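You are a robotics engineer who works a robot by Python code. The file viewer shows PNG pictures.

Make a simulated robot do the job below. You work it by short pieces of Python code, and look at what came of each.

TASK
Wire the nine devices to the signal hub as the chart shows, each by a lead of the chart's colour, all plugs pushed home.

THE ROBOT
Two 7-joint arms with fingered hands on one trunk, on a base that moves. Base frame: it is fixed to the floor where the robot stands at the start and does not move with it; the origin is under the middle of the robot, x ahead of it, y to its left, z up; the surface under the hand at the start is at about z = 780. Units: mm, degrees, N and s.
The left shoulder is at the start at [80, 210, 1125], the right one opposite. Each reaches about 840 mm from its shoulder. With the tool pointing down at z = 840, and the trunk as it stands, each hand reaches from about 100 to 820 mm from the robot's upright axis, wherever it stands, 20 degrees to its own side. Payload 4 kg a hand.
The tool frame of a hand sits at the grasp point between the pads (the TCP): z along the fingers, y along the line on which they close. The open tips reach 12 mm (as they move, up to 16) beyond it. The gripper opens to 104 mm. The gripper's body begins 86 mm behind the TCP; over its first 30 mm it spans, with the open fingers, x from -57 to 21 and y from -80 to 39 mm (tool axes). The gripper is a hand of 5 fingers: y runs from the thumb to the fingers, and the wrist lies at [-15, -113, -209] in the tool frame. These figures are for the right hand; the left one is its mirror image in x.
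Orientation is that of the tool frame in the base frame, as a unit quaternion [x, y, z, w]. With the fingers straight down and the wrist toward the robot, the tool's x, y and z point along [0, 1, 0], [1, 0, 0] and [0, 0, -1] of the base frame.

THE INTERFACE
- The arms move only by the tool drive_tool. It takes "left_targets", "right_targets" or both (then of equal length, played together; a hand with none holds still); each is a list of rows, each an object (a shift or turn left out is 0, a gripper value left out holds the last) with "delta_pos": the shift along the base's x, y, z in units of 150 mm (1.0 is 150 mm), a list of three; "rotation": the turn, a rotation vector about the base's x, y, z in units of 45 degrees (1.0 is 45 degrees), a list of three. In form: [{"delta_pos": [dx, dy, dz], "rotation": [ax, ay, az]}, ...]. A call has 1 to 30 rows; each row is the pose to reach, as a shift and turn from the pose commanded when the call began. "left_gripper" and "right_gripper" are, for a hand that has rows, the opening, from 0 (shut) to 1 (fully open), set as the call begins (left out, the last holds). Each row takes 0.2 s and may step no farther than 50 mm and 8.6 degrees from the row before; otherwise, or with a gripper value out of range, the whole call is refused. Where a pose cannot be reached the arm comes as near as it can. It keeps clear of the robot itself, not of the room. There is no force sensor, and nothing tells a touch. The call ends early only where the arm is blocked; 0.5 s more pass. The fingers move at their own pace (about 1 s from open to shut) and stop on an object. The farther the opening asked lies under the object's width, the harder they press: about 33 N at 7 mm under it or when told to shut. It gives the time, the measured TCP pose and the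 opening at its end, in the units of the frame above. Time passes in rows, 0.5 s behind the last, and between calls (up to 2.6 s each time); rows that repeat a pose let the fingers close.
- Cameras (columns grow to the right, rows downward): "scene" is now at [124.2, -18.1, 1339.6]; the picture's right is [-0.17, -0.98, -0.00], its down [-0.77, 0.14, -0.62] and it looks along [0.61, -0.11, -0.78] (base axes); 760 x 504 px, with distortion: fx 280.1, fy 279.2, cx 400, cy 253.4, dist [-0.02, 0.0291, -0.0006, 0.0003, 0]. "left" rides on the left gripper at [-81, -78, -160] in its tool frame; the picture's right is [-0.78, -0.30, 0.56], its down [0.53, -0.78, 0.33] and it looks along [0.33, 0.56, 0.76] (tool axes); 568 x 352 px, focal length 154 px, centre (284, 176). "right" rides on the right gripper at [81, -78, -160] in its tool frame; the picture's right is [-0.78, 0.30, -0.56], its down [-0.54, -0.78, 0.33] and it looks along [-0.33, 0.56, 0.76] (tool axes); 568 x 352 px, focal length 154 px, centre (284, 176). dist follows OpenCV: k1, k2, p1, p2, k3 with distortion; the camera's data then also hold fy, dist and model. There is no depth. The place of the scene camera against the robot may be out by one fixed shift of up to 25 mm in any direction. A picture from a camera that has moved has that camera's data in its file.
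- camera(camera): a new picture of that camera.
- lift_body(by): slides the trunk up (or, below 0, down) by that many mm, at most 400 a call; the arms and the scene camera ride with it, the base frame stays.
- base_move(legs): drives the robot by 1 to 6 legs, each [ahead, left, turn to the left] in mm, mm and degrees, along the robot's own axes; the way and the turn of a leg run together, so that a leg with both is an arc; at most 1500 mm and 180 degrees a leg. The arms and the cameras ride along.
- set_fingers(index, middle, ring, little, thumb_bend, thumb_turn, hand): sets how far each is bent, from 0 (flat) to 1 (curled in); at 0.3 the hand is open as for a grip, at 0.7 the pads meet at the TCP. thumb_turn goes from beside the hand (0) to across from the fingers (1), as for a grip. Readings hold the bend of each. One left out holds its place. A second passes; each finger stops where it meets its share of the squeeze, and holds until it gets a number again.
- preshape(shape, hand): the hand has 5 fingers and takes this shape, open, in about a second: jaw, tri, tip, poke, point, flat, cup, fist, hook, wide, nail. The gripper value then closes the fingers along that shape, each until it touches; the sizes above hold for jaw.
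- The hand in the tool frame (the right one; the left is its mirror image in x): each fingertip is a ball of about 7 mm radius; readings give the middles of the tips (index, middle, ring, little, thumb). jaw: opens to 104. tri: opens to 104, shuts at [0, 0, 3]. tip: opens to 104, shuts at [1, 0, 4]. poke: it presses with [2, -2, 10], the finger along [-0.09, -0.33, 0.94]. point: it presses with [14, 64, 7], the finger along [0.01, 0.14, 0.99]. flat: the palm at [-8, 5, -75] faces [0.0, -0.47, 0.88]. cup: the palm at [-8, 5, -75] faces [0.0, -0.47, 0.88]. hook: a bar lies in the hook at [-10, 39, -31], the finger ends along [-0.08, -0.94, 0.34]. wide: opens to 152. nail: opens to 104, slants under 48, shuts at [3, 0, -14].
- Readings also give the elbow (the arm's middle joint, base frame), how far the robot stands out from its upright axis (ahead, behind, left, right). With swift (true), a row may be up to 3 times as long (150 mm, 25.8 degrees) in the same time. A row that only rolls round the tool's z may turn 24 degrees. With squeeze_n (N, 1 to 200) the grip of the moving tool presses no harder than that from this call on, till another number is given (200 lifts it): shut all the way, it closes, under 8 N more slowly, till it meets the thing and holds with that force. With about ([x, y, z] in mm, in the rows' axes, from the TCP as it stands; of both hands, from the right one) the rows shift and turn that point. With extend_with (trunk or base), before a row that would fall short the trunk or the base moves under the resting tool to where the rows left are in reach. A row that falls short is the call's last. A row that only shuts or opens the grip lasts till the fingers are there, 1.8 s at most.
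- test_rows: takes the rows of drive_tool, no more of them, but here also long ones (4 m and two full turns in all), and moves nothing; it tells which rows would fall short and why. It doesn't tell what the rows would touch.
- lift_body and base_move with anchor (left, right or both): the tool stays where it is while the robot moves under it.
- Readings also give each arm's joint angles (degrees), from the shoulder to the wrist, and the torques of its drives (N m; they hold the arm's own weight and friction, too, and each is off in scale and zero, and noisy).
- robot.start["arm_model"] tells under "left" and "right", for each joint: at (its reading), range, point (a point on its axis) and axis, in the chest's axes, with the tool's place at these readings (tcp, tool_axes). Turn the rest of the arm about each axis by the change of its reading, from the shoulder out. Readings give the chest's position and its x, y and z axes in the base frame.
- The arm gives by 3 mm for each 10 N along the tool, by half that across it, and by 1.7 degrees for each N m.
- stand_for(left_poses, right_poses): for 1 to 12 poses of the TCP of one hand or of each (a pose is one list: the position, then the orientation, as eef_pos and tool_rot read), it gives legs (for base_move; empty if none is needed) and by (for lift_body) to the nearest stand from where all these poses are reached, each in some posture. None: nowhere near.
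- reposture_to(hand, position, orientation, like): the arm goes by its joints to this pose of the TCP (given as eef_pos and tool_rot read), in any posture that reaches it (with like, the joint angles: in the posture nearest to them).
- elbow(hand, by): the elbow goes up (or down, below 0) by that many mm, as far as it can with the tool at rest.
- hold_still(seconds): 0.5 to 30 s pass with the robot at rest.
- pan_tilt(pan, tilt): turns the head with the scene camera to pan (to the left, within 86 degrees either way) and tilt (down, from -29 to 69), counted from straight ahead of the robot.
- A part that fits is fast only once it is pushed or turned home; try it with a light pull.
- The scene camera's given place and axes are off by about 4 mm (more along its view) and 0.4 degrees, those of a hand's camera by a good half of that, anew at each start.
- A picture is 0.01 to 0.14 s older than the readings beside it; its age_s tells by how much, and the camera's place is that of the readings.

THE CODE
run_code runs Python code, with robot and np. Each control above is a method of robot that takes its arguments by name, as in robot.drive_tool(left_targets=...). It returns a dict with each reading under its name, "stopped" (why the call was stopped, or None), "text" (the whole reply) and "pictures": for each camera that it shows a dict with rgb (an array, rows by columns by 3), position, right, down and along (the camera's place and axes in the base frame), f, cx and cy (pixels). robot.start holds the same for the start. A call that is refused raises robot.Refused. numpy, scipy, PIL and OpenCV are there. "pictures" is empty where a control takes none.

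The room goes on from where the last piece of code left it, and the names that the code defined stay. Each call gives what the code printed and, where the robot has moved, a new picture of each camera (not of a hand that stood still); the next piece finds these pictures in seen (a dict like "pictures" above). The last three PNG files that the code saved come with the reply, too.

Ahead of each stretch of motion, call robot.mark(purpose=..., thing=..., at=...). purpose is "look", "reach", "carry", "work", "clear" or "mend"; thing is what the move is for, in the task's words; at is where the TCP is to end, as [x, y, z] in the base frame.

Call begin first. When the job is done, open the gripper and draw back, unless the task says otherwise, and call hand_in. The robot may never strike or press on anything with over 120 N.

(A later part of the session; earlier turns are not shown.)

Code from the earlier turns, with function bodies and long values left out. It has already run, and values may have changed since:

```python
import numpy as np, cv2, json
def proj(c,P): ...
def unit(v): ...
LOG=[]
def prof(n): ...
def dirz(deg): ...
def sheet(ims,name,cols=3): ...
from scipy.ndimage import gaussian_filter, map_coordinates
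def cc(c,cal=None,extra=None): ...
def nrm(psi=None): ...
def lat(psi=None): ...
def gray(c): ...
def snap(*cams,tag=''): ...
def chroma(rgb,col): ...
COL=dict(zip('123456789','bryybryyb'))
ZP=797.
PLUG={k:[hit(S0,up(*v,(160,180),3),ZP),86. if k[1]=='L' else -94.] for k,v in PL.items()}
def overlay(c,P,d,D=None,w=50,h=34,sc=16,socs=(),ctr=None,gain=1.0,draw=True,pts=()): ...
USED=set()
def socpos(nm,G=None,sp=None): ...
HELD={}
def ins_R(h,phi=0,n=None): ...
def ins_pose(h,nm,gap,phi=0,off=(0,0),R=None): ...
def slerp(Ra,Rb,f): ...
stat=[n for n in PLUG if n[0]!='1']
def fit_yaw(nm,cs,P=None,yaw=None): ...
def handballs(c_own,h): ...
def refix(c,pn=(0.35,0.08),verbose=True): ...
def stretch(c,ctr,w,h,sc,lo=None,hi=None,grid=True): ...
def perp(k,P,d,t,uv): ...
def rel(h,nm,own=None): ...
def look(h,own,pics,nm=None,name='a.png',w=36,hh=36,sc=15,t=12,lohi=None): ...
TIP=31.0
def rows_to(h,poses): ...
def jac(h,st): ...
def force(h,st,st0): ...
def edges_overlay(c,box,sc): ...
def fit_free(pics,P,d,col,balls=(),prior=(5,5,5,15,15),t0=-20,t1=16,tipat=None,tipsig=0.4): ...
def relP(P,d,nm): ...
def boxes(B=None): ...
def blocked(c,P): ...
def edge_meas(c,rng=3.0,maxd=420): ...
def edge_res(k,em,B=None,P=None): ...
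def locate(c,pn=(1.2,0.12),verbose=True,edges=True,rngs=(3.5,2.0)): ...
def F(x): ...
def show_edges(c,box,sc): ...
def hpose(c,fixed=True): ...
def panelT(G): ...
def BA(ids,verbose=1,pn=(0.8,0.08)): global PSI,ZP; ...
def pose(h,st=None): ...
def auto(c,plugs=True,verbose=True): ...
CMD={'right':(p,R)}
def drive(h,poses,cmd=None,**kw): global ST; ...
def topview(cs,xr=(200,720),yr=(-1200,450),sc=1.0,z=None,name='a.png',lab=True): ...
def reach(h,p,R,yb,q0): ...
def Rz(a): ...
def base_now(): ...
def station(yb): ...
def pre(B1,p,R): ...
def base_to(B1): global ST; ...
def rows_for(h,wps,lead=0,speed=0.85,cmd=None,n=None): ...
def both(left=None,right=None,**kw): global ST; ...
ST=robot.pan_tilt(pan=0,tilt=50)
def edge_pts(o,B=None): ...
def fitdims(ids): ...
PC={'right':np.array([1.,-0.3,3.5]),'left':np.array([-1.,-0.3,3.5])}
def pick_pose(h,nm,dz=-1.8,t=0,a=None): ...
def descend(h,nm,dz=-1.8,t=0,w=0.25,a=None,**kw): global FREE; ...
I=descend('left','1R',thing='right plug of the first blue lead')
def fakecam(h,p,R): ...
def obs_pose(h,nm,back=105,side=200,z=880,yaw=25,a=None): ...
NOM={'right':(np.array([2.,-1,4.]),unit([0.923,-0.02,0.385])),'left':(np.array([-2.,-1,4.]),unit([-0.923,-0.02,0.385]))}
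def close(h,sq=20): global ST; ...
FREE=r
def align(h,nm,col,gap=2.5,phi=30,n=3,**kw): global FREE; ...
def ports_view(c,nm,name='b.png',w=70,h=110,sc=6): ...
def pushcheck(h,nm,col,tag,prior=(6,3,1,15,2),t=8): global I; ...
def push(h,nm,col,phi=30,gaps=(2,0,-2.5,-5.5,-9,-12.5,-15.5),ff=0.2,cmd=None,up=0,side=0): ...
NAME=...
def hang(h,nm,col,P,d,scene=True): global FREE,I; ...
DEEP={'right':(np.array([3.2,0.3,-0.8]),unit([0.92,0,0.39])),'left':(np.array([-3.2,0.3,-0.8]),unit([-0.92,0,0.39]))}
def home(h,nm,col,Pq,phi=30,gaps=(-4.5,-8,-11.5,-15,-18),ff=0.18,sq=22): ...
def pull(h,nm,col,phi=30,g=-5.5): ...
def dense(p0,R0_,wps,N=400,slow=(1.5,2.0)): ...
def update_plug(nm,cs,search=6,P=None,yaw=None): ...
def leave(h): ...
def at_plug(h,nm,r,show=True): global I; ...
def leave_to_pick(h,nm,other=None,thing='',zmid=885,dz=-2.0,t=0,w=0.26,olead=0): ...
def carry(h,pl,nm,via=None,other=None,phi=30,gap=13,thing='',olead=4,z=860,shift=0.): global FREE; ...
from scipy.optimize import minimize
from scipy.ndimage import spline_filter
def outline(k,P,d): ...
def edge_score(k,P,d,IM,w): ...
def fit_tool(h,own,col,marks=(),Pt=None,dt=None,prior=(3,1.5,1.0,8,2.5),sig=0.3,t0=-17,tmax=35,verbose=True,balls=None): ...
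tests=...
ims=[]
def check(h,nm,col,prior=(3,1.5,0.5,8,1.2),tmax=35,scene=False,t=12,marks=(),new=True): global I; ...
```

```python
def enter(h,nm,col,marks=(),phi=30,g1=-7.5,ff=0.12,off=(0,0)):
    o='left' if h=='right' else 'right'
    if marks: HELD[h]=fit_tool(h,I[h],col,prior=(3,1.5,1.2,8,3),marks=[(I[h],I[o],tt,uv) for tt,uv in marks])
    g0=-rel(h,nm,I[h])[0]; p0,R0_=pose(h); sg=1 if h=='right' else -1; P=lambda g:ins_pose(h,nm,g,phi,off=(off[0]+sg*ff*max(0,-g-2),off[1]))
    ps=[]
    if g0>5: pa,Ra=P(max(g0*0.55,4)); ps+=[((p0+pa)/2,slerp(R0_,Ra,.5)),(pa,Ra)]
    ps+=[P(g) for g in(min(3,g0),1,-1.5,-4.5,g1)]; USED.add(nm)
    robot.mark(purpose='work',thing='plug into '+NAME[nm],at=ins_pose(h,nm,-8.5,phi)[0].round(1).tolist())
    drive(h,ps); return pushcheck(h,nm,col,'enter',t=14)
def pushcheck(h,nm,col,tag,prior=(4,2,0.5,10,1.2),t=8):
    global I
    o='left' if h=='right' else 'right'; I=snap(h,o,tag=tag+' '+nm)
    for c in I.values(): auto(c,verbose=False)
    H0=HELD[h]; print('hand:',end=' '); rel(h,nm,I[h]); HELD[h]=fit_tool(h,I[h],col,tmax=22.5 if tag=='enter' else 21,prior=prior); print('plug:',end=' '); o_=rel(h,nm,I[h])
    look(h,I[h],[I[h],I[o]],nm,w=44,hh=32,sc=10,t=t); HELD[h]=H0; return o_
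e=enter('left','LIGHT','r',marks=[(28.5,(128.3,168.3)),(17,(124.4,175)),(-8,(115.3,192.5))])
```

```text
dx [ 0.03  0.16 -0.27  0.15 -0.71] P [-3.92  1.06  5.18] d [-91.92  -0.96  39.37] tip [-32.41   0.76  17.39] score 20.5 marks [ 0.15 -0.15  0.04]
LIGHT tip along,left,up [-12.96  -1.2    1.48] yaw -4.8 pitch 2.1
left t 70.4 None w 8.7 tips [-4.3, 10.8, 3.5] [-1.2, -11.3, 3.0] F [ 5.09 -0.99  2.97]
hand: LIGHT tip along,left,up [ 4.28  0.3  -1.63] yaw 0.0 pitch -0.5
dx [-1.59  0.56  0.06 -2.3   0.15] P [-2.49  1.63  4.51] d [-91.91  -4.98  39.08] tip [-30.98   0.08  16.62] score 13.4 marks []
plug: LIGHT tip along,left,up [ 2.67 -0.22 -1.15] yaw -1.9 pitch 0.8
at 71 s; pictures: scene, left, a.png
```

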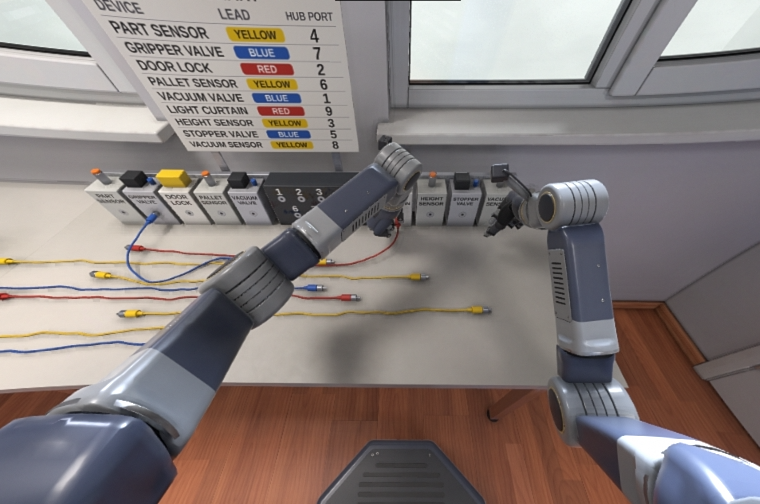

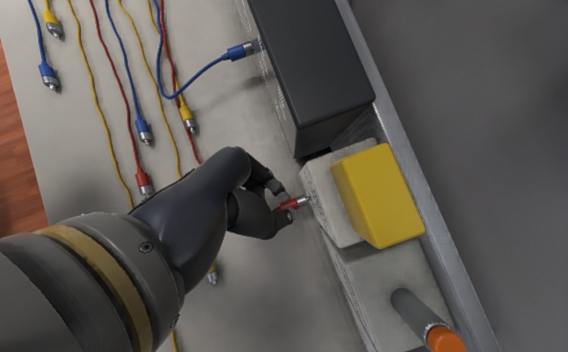

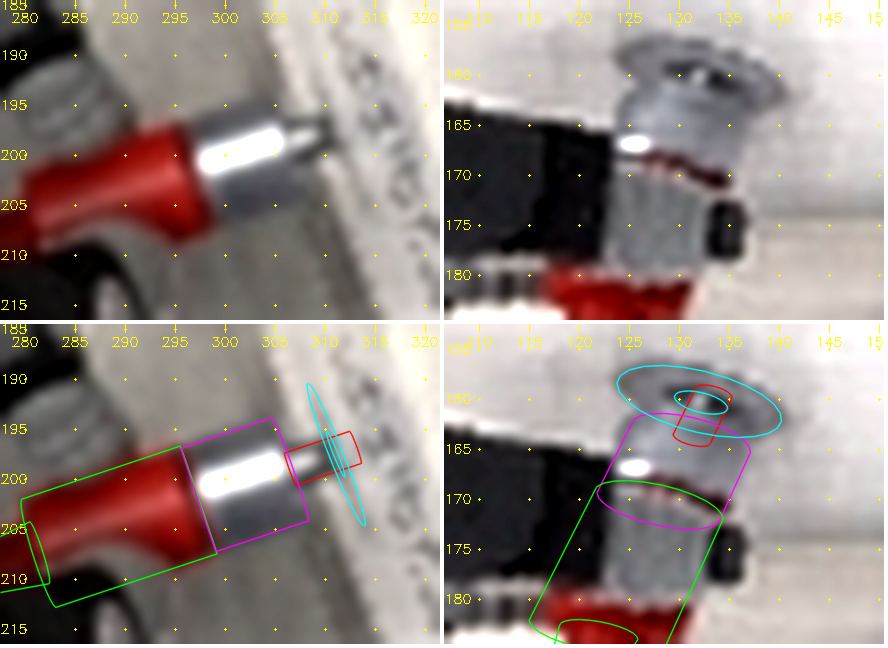

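```python
def regrip(h,nm,col,depth,phi=30,w=0.22):
    S_=socpos(nm); dq=unit(nrm()+[0,0,0.04]); Pq=S_-(TIP-depth)*dq
    HELD[h]=DEEP[h]; Rg=ins_R(h,phi); pg=Pq-Rg@HELD[h][0]; pc,Rc=CMD[h]
    drive(h,[(pc,Rc),(pc+(pg-pc)*.5,slerp(Rc,Rg,.5)),(pg,Rg)],cmd=CMD[h],**{h+'_gripper':w})
    return hang(h,nm,col,Pq,dq)
def hang(h,nm,col,P,d):
    global I,FREE
    o='left' if h=='right' else 'right'; I=snap(h,o,tag='hang '+nm); FREE=ST
    for c in I.values(): auto(c,verbose=False)
    p,R=hpose(I[h]); sg=1 if h=='right' else -1
    balls=[(p+R@np.array([sg*x,y,z]),r) for x,y,z,r in[(1,19,4,8.),(3,23,-8,9),(1,-19,3,8.7),(2,-22,-6,10),(2,-27,-16,11),(2,-31,-28,13),(0,-36,-42,17),(-2,-38,-55,21),(-3,-36,-70,21),(-10,5,-30,11)]]
    Pt,dt=fit_tool(h,I[h],col,Pt=R.T@(P-p),dt=R.T@d,prior=(2,2,0.5,6,1.2),tmax=22.5,balls=balls); P,d=p+R@Pt,R@dt; relP(P,d,nm)
    sheet([overlay(cc(I[c]),P,d,w=46,h=36,sc=9,gain=1.4,socs=[socpos(nm)]) for c in(h,o)],'b.png',2); return P,d
def home(h,nm,col,Pq,phi=30,gaps=(-4.5,-8,-11.5,-15,-18.5),ff=0.14,sq=22):
    p,R=pose(h); Pt=R.T@(Pq-p); Pt[1]=DEEP[h][0][1]; HELD[h]=(Pt,DEEP[h][1]); sg=1 if h=='right' else -1
    drive(h,[(p,R)]+[ins_pose(h,nm,g,phi,off=(sg*ff*max(0,-g-2),0)) for g in gaps],cmd=(p,R),**{h+'_gripper':0.0,'squeeze_n':sq})
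    return pushcheck(h,nm,col,'push')
Pq,dq=regrip('left','LIGHT','r',2.6)
if 1.2<(Pq+TIP*dq-socpos('LIGHT'))@nrm()<5: e=home('left','LIGHT','r',Pq)
```

```text
left t 73.1 None w 24.8 tips [-0.2, 18.6, 3.9] [0.2, -19.6, 4.0] F [-0.74  0.57  0.65]
dx [ 0.84  0.41  0.09 -0.61  0.36] P [-4.48 -0.42 -1.95] d [-93.42  -3.05  35.56] tip [-33.44  -1.37   9.07] score 21.4 marks []
LIGHT tip along,left,up [3.43 0.21 0.34] body [-27.53   0.4   -1.23] yaw -0.3 pitch 2.9
left t 75.5 None w 9.1 tips [-0.8, 9.0, 4.1] [2.5, -10.4, 1.7] F [12.48 -0.23  4.69]
hand: LIGHT tip along,left,up [11.46 -1.2  -1.93] yaw 0.0 pitch -0.8
dx [-3.45  1.35  0.07 -0.17  0.23] P [-1.33  1.65 -3.37] d [-92.23  -0.29  38.66] tip [-29.92   1.56   8.62] score 10.8 marks []
plug: LIGHT tip along,left,up [ 8.01 -0.01 -2.34] yaw 0.0 pitch -0.5
at 76 s; pictures: scene, left, b.png, a.png
```

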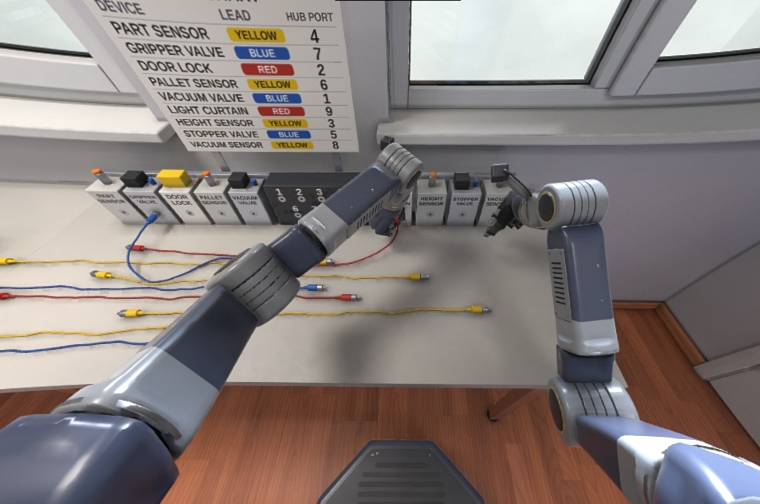

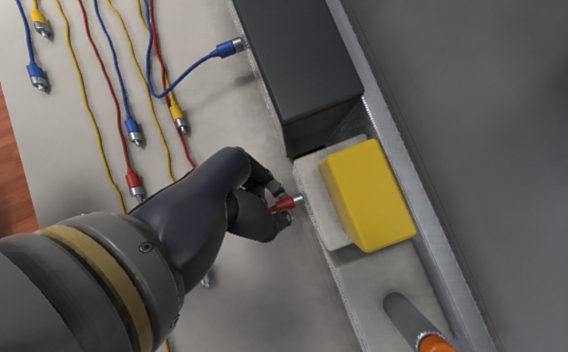

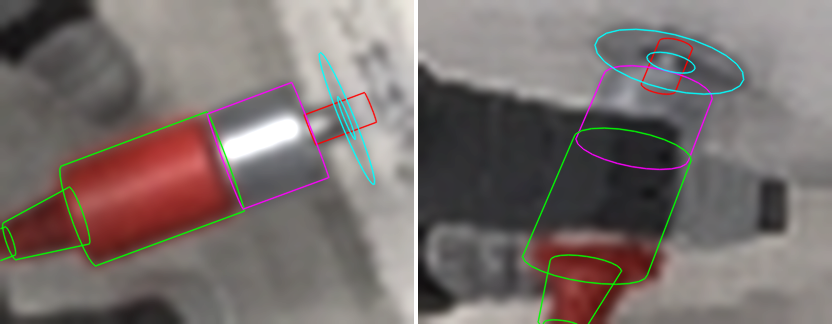

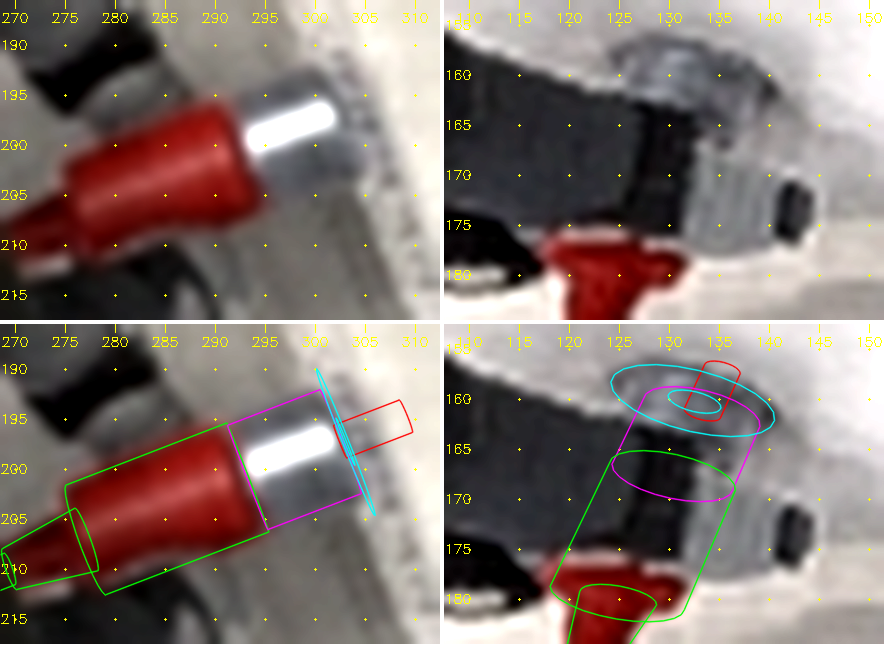

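```python
e=pull('left','LIGHT','r')
I.update(snap('scene')); auto(I['scene'],verbose=False); topview([I['scene']],yr=(-1100,150),xr=(280,700),name='b.png'); topview([I['left']],yr=(-900,-400),xr=(380,660),sc=2.5,name='c.png')
```

```text
left t 76.5 None w 9.1 tips [-0.8, 9.0, 4.1] [-0.9, -11.6, 2.2] F [-2.63  0.49  1.99]
hand: LIGHT tip along,left,up [ 8.61 -0.67  0.59] yaw 0.0 pitch -0.0
dx [ 0.11  1.29  0.08 -0.89  0.26] P [-4.61  1.59 -1.99] d [-92.24  -1.55  38.6 ] tip [-33.2    1.11   9.98] score 13.7 marks []
plug: LIGHT tip along,left,up [8.71 0.14 0.38] yaw -0.6 pitch 0.6
at 77 s; pictures: scene, a.png, b.png, c.png
```

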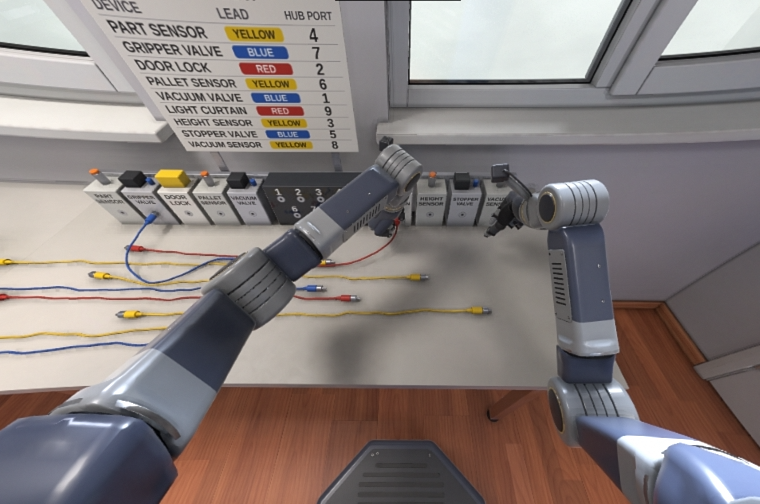

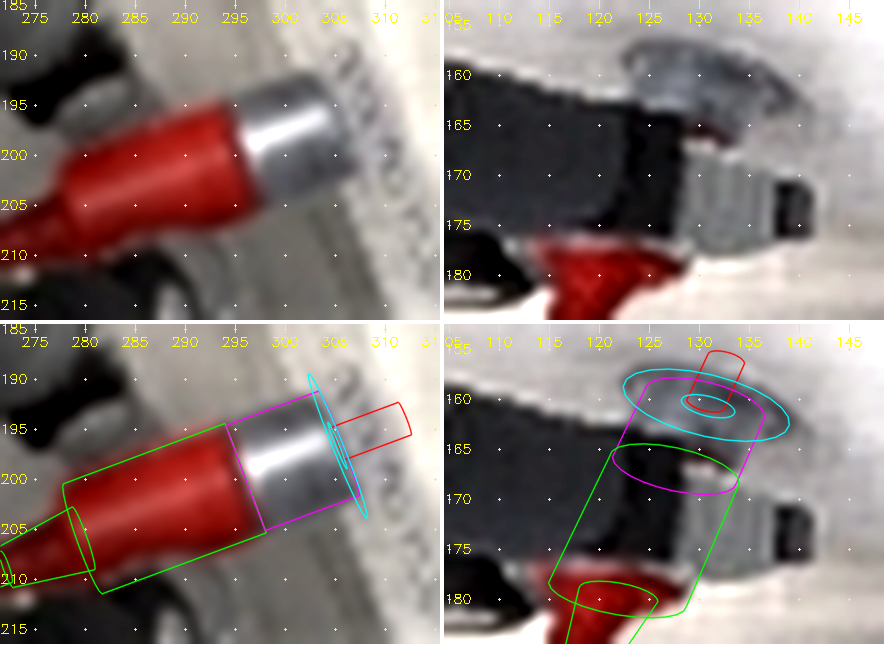

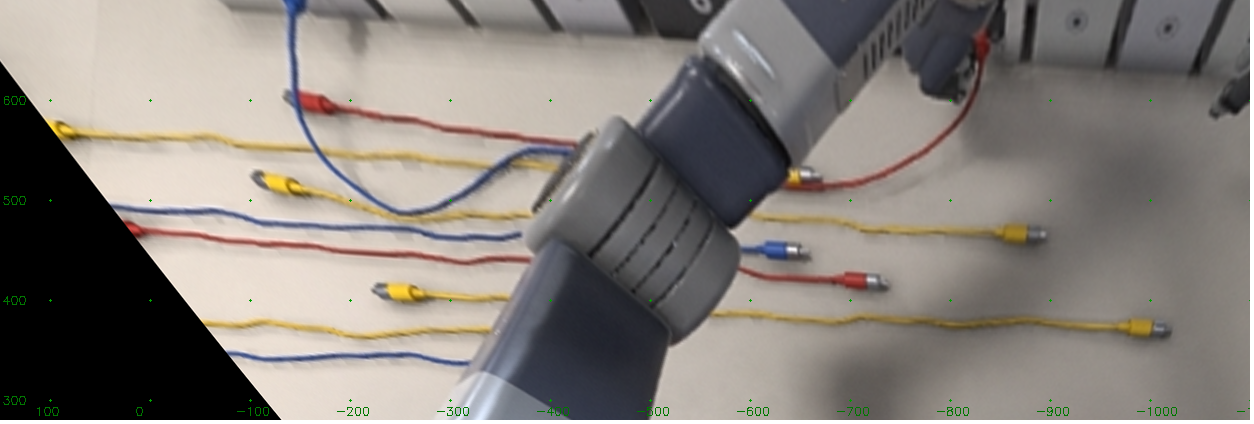

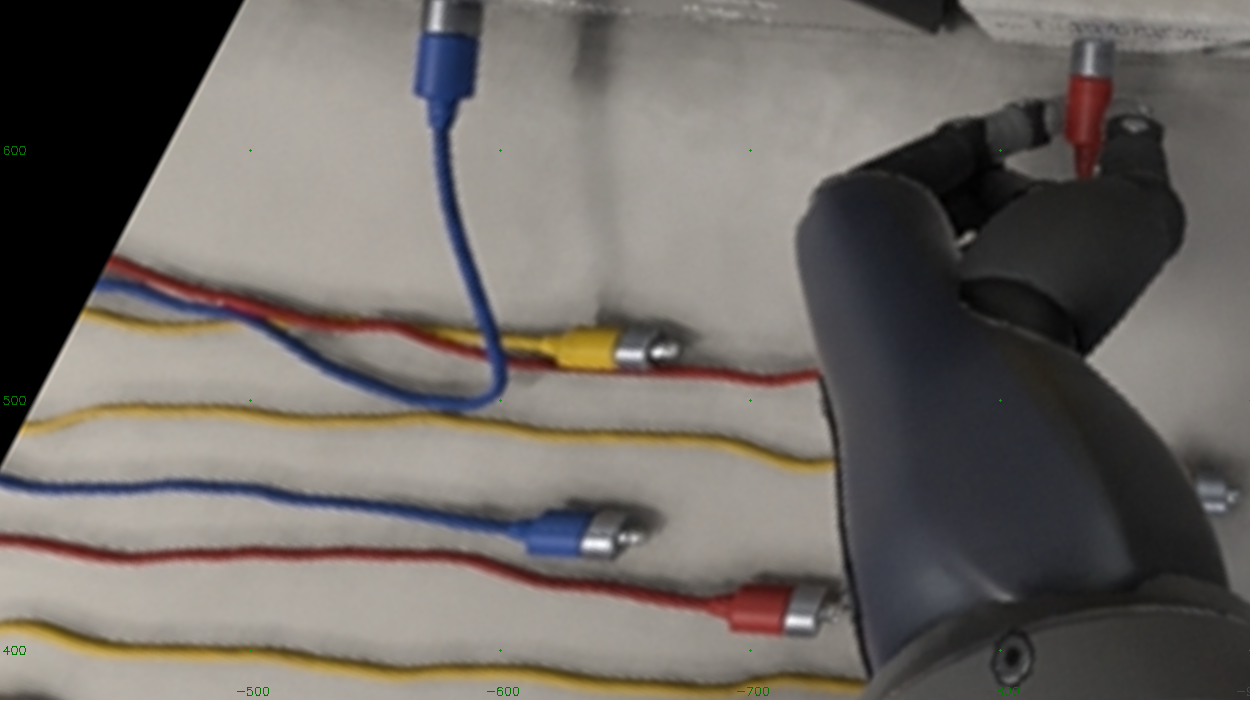

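```python
def chroma(rgb,col):
    r,g,b=[rgb[...,i].astype(float) for i in range(3)]
    return {'b':b-(r+g)/2,'r':r-1.15*np.maximum(g,b)+10,'y':np.minimum(r,g)-b}[col]
for n in('2L',): 
    if n in stat: stat.remove(n)
update_plug('3R',[I['left'],I['scene']],3)
sheet([overlay(cc(I['left']),*[PLUG['3R'][0],dirz(PLUG['3R'][1])],w=50,h=50,sc=8,gain=1.3)],'b.png',1)
leave_to_pick('left','3R',other=[obs_pose('right','P6',100,215,880,25)],olead=7,thing='right plug of the first yellow lead',t=1.5,w=0.3)
```

```text
3R [ 521.19 -643.52  789.29] -93.6 q 0.242 moved [-0.52 -3.18]
rows 20 t 82.2 None left [521.0, -639.2, 792.6] w 32.4 q [ 60.  51. -80.  89.  54. -54.  29.] el [ 152. -394.  934.] right [545.1, -776.0, 880.6] w 27.2 q [-13.  47. -31.  79.  -4. -86.  75.] el [ 222. -991.  906.]
pinch-plug along,side,up [-1.87 -1.71 -0.09] tips [0.5, 22.9, 3.7] [-0.9, -24.8, 2.8] tq [0.03, 6.91, 3.58, 4.25, -0.37, 0.12, -0.29]
at 82 s; pictures: scene, right, left, b.png, a.png
```

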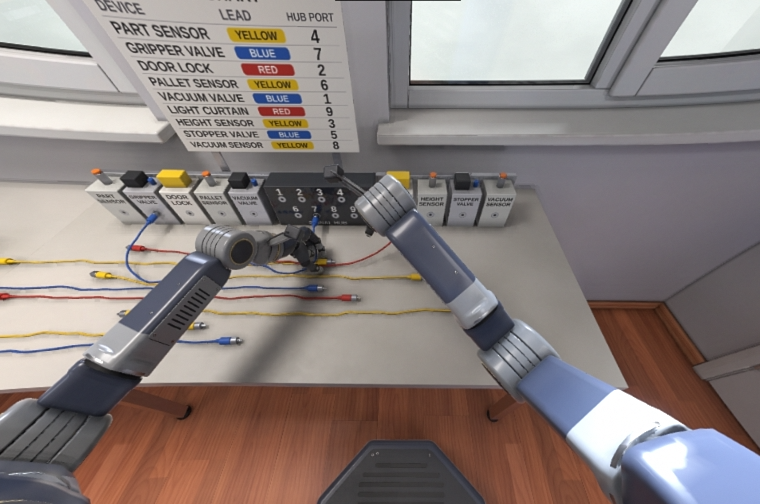

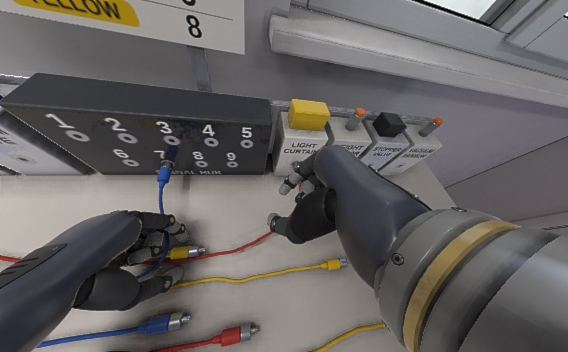

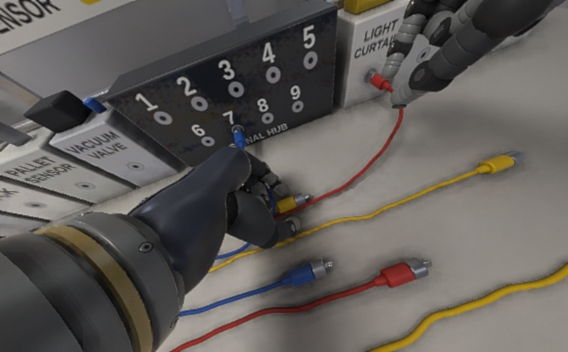

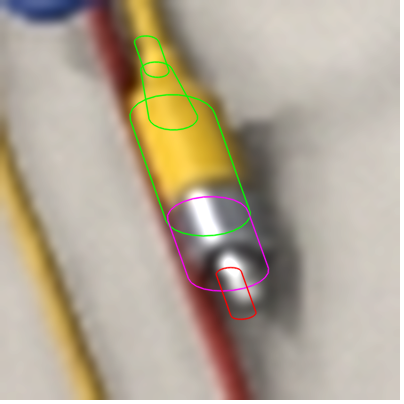

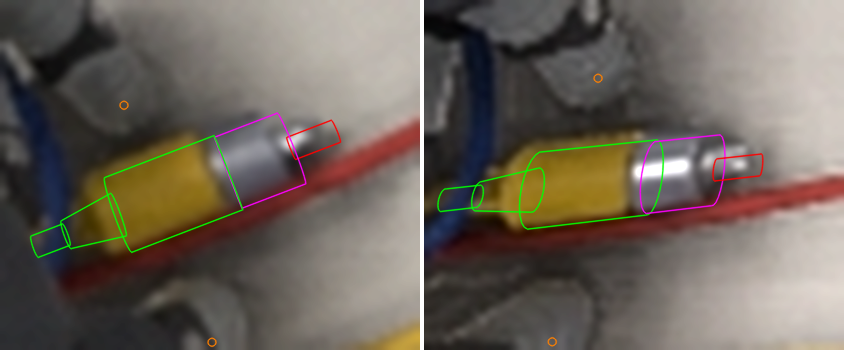

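```python
PLUG['3R'][0]=np.array([522.2,-640.3,ZP])
carry('left','3R','P6',via=[([487,-662,830],0.08),([492,-610,882],0.55),([560,-560,862],0.92)],thing='yellow plug to hub port 6')
```

```text
rows 20 t 87.2 None left [611.9, -561.8, 826.2] w 0.0 q [ 38.  58. -58.  69.  35. -85. 113.] el [ 239. -441.  959.]
fix [ 1.26 -0.36  0.11] [ 0.08  0.08 -0.85] tips [-2.7, 1.7, 4.4] [2.7, -4.8, 1.9] w 0.0
dx [-0.94 -0.67 -0.05 -0.16 -0.04] P [ 0.13 -0.16  3.36] d [-91.95   7.72  38.55] tip [-28.37   2.24  15.31] score 0.4 marks []
P6 tip along,left,up [-14.97  -1.67   1.47] yaw -0.4 pitch 0.0
obs px [129.97 162.52] per mm: along [ 0.24 -0.53] left [-0.78 -0.01] up [-0.41 -0.38]
at 87 s; pictures: scene, left, a.png
```

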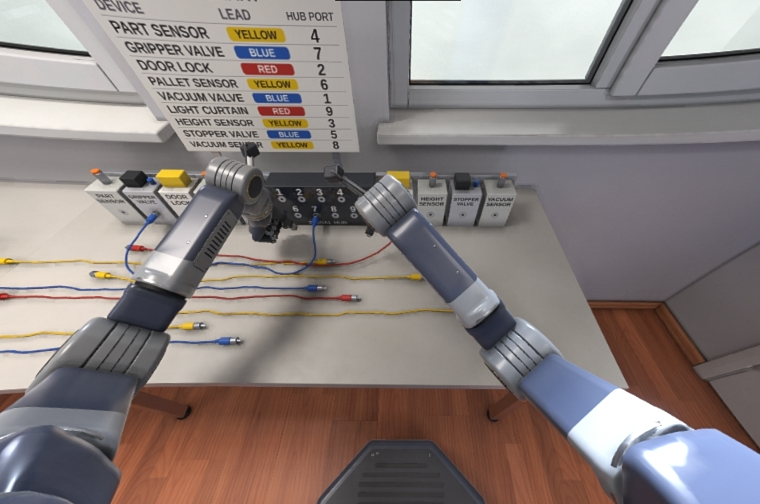

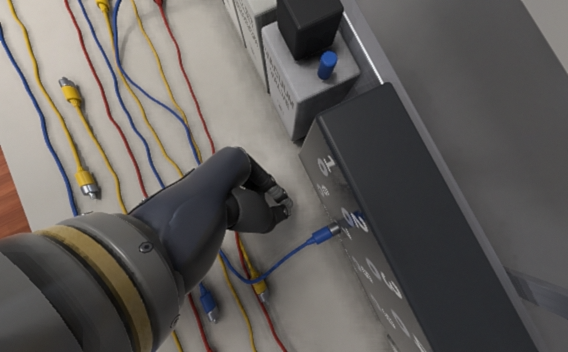

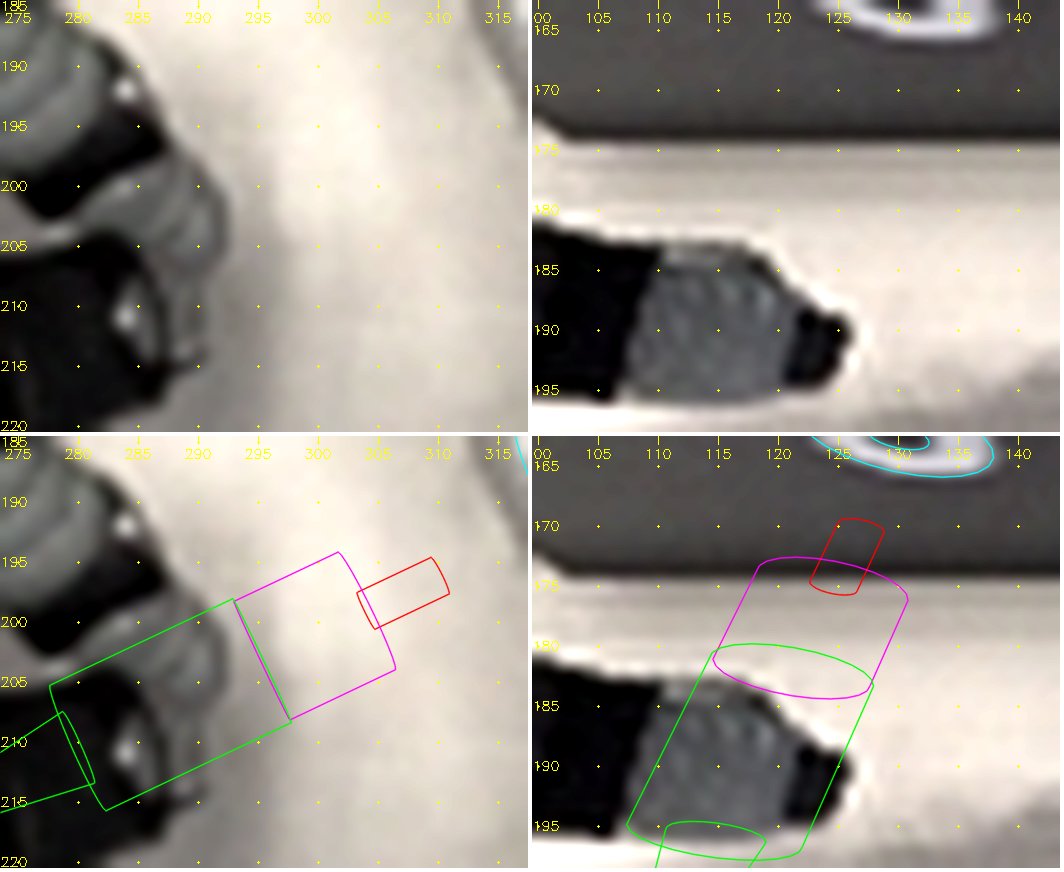

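```python
topview([I['left'],I['right']],yr=(-780,-480),xr=(430,600),sc=3.5,name='a.png')
u=proj(cc(I['right']),PLUG['3R'][0])[0]; ul=proj(cc(I['left']),PLUG['3R'][0])[0]
sheet([stretch(I['right'],u,90,56,8,grid=False),stretch(I['left'],ul,70,70,7,grid=False)],'b.png',2)
```

```text
at 87 s; pictures: a.png, b.png
```

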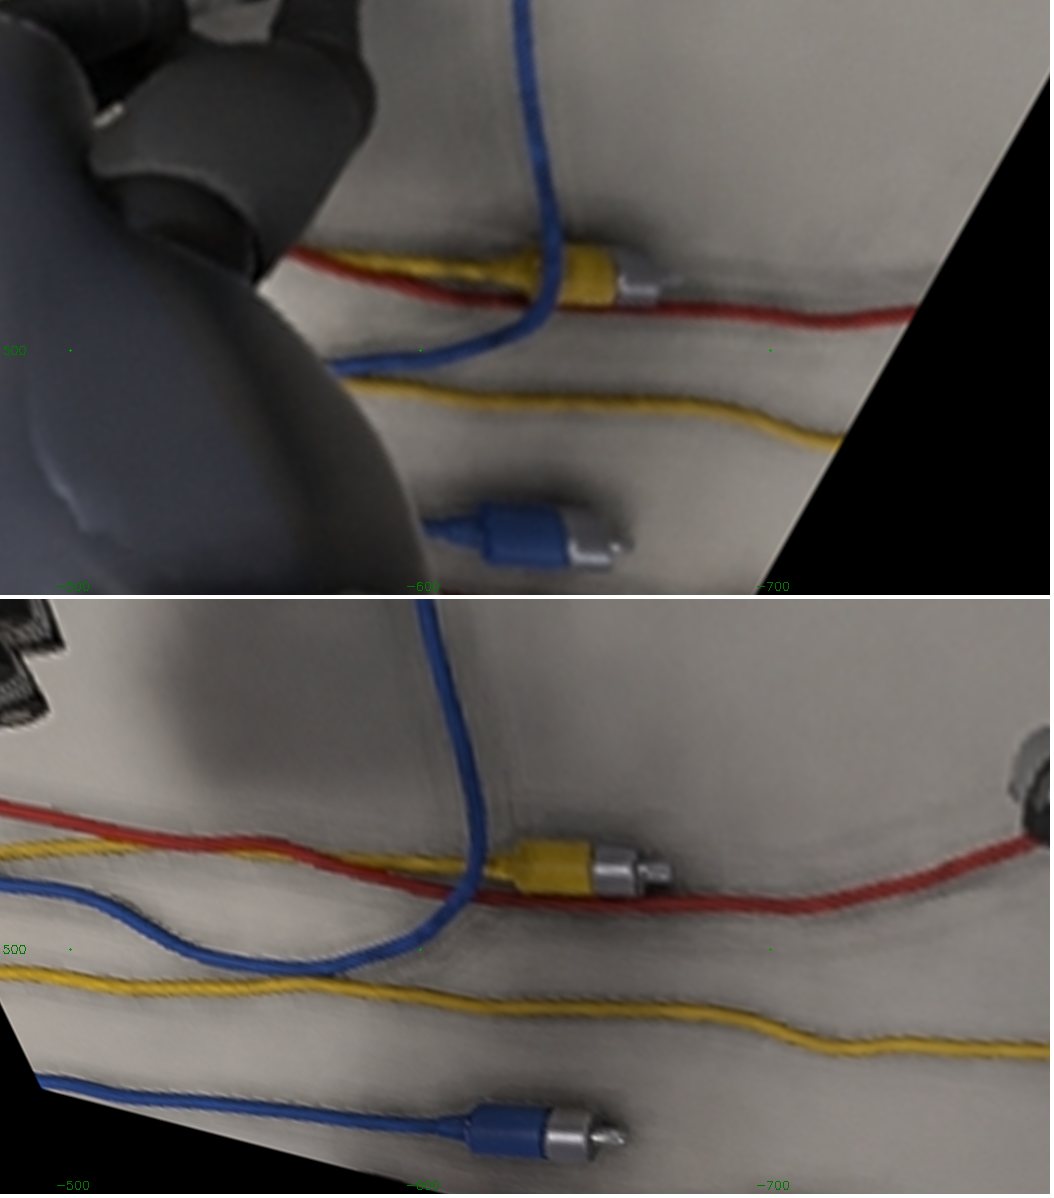

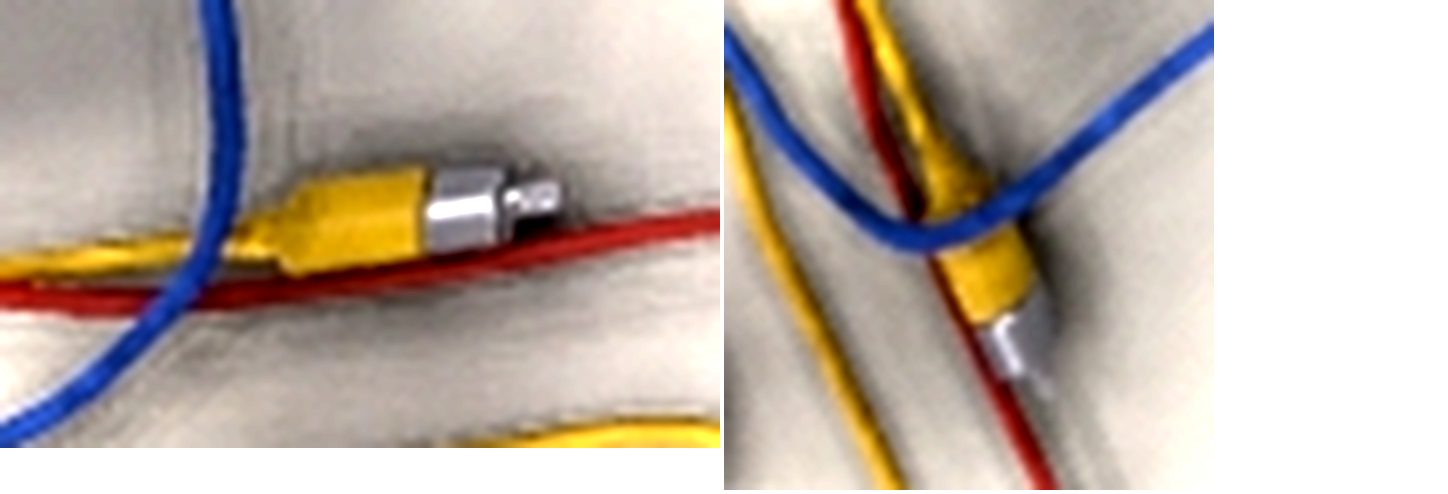

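```python
update_plug('3R',[I['right']],2)
P,yaw=PLUG['3R']; d=dirz(yaw); wall=np.cross([0,0,1.],d); print(wall)
pg,Rg=pick_pose('left','3R',dz=-2.8,t=1.5); p0,R0_=pose('left'); pa=pg+d*41+wall*21
rows=rows_for('left',[(p0+[-25,0,35],slerp(R0_,Rg,.1)),(np.array([545,-630,885.]),slerp(R0_,Rg,.6)),(pa+[0,0,45],Rg),(pa,Rg)],speed=0.95)
f=lambda p:{'delta_pos':((p-p0)/150).tolist(),'rotation':rows[-1]['rotation']}
rows+=[f(pa-wall*5),f(pa-wall*14),f(pg+d*38-wall*2),f(pg+d*26-wall*2.5),f(pg+d*12-wall*1.5),f(pg+d*3),f(pg)]
robot.mark(purpose='mend',thing='right plug of the first yellow lead',at=pg.round(1).tolist())
r=both(left=rows,left_gripper=0.26); CMD['left']=(pg,Rg); at_plug('left','3R',r)
```

```text
3R [ 522.32 -641.6   789.29] -91.8 q 0.249 moved [ 0.12 -1.3 ]
[ 1.   -0.03  0.  ]
rows 25 t 92.7 None left [522.2, -643.4, 792.9] w 25.8 q [ 60.  49. -80.  90.  51. -54.  32.] el [ 151. -398.  927.]
pinch-plug along,side,up [ 3.28 -1.68  0.34] tips [-1.1, 20.2, 3.9] [-2.4, -23.0, 2.2] tq [2.31, 6.83, 3.04, 1.6, -1.09, -0.71, -0.51]
at 93 s; pictures: scene, left, a.png
```

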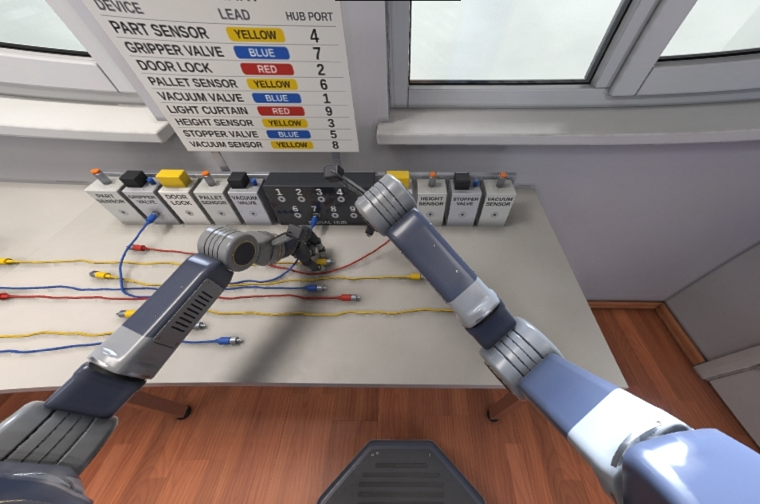

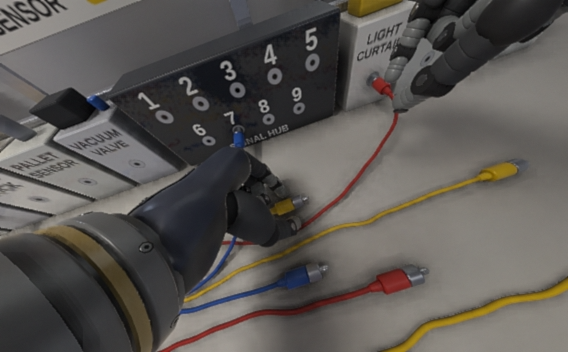

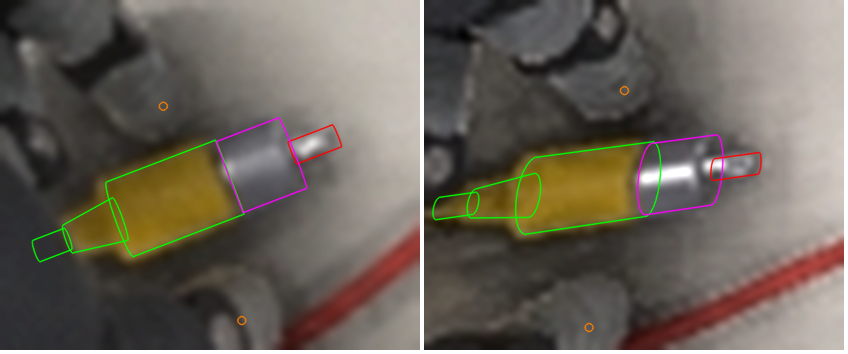

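```python
def grab(h,sq=20):
    global ST
    r=robot.drive_tool(**{h+'_targets':[{'delta_pos':[0,0,0],'rotation':[0,0,0]}],h+'_gripper':0.0,'squeeze_n':sq}); ST=r
    a,b=np.array(r[h+'_fingertips'][0]),np.array(r[h+'_fingertips'][4]); print('closed w',r[h+'_width'],a,b); return 19<np.linalg.norm(a-b)<28
def carry(h,pl,nm,via=None,other=None,phi=30,gap=13,thing='',olead=4,z=860,sq=20):
    global FREE
    p0,Ra=CMD[h]; p,R=pose(h); P,yaw=PLUG[pl]; sh=float(np.clip((P-(p+R@PC[h]))@dirz(yaw),-5,5)); HELD[h]=(NOM[h][0]+NOM[h][1]*sh,NOM[h][1])
    p1,Rb=ins_pose(h,nm,gap,phi); pe=p1-nrm()*22+[0,0,4]
    if via is None: pm=(p0+pe)/2-nrm()*12; pm[2]=max(z,pe[2]); via=[(pm,0.5)]
    wps=[(p0+[0,0,22],Ra)]+[(np.array(v,float),slerp(Ra,Rb,f)) for v,f in via]+[(pe,Rb),(p1,Rb)]
    rows=rows_for(h,wps,cmd=CMD[h],speed=0.92); a={h:rows}; o='left' if h=='right' else 'right'
    if other is not None: a[o]=rows_for(o,other,lead=olead,n=len(rows)-olead)
    t=robot.test_rows(**{k+'_targets':(a[k]) for k in('left','right') if k in a})['text']
    if not t.startswith('every row'): print(t); return
    robot.mark(purpose='carry',thing=thing or 'plug to '+NAME[nm],at=p1.round(1).tolist())
    if not grab(h,sq): print('NO GRIP'); return
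    r=both(**a); FREE=r; check(h,nm,COL[pl[0]])
carry('left','3R','P6',via=[([505,-660,835],0.12),([510,-615,880],0.55),([565,-560,862],0.92)],thing='yellow plug to hub port 6')
```

```text
closed w 8.8 [-0.9 11.5  4.7] [ -2.3 -16.5   3.3]
NO GRIP
at 93 s; pictures: scene, left
```

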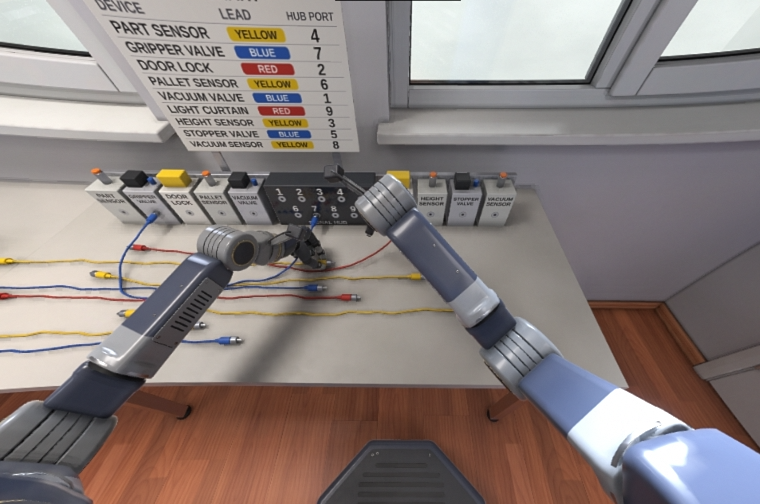

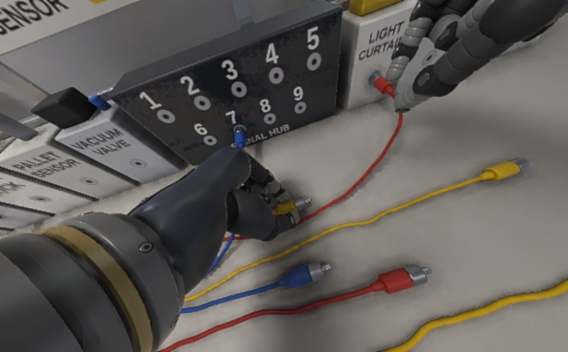

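```python
def grab(h,sq=20):
    global ST
    if not 6<ST[h+'_width']<12:
        ST=robot.drive_tool(**{h+'_targets':[{'delta_pos':[0,0,0],'rotation':[0,0,0]}],h+'_gripper':0.0,'squeeze_n':sq})
    print('closed w',ST[h+'_width'],ST[h+'_fingertips'][0],ST[h+'_fingertips'][4]); return 6<ST[h+'_width']<12.5
carry('left','3R','P6',via=[([505,-660,835],0.12),([510,-615,880],0.55),([565,-560,862],0.92)],thing='yellow plug to hub port 6')
```

```text
closed w 8.8 [-0.9, 11.5, 4.7] [-2.3, -16.5, 3.3]
rows 18 t 97.5 None left [614.6, -558.8, 826.3] w 0.0 q [ 37.  58. -56.  68.  34. -86. 113.] el [ 241. -446.  958.]
fix [ 1.86 -0.87 -0.66] [-0.5   0.05 -0.38] tips [-4.4, -11.2, -2.2] [6.3, 4.4, -2.5] w 0.0
dx [-0.67  0.95  0.04 -1.93 -0.01] P [0.28 1.45 3.2 ] d [-92.15   4.64  38.57] tip [-28.29   2.89  15.16] score 0.0 marks []
P6 tip along,left,up [-12.47   1.29   1.12] yaw -1.6 pitch 0.8
obs px [130.01 162.51] per mm: along [ 0.24 -0.53] left [-0.78 -0.01] up [-0.41 -0.38]
at 98 s; pictures: scene, left, a.png
```

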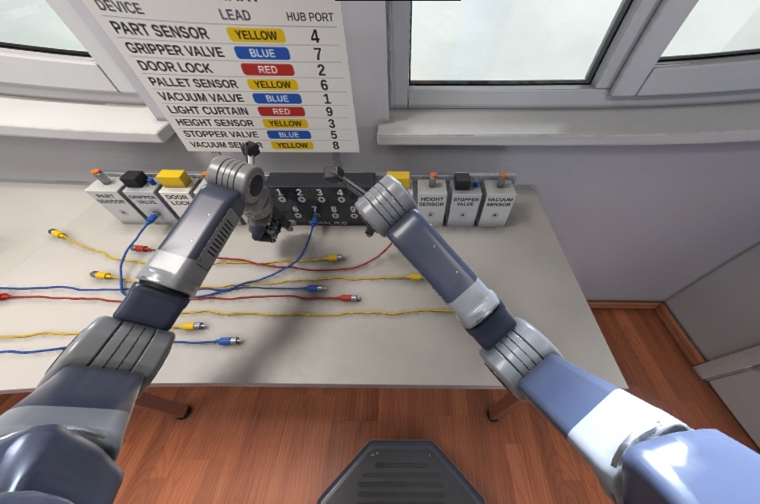

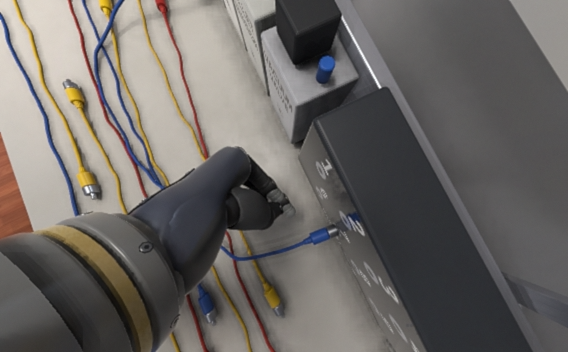

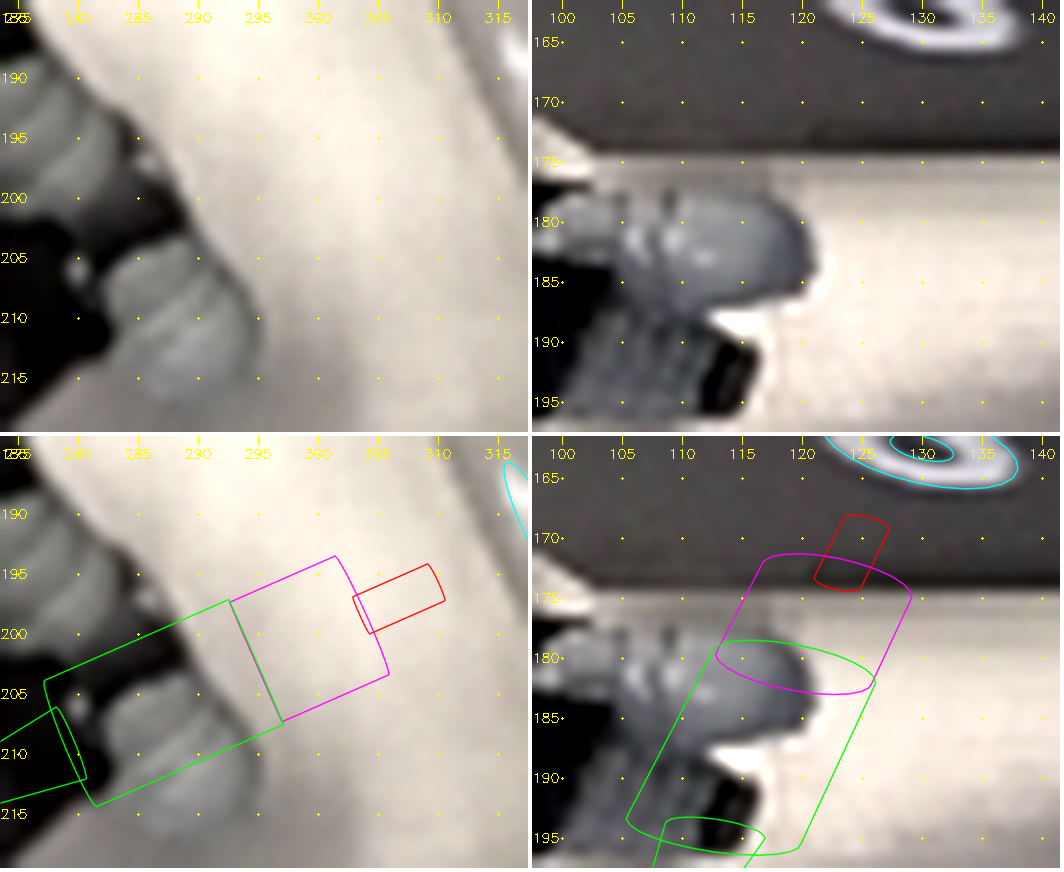

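```python
topview([I['scene']],yr=(-1100,250),xr=(280,700),sc=1.2,name='a.png'); topview([I['left']],yr=(-760,-60),xr=(330,660),sc=2,name='b.png'); topview([I['right']],yr=(-900,-450),xr=(380,620),sc=2,name='c.png')
```

```text
at 98 s; pictures: a.png, b.png, c.png
```

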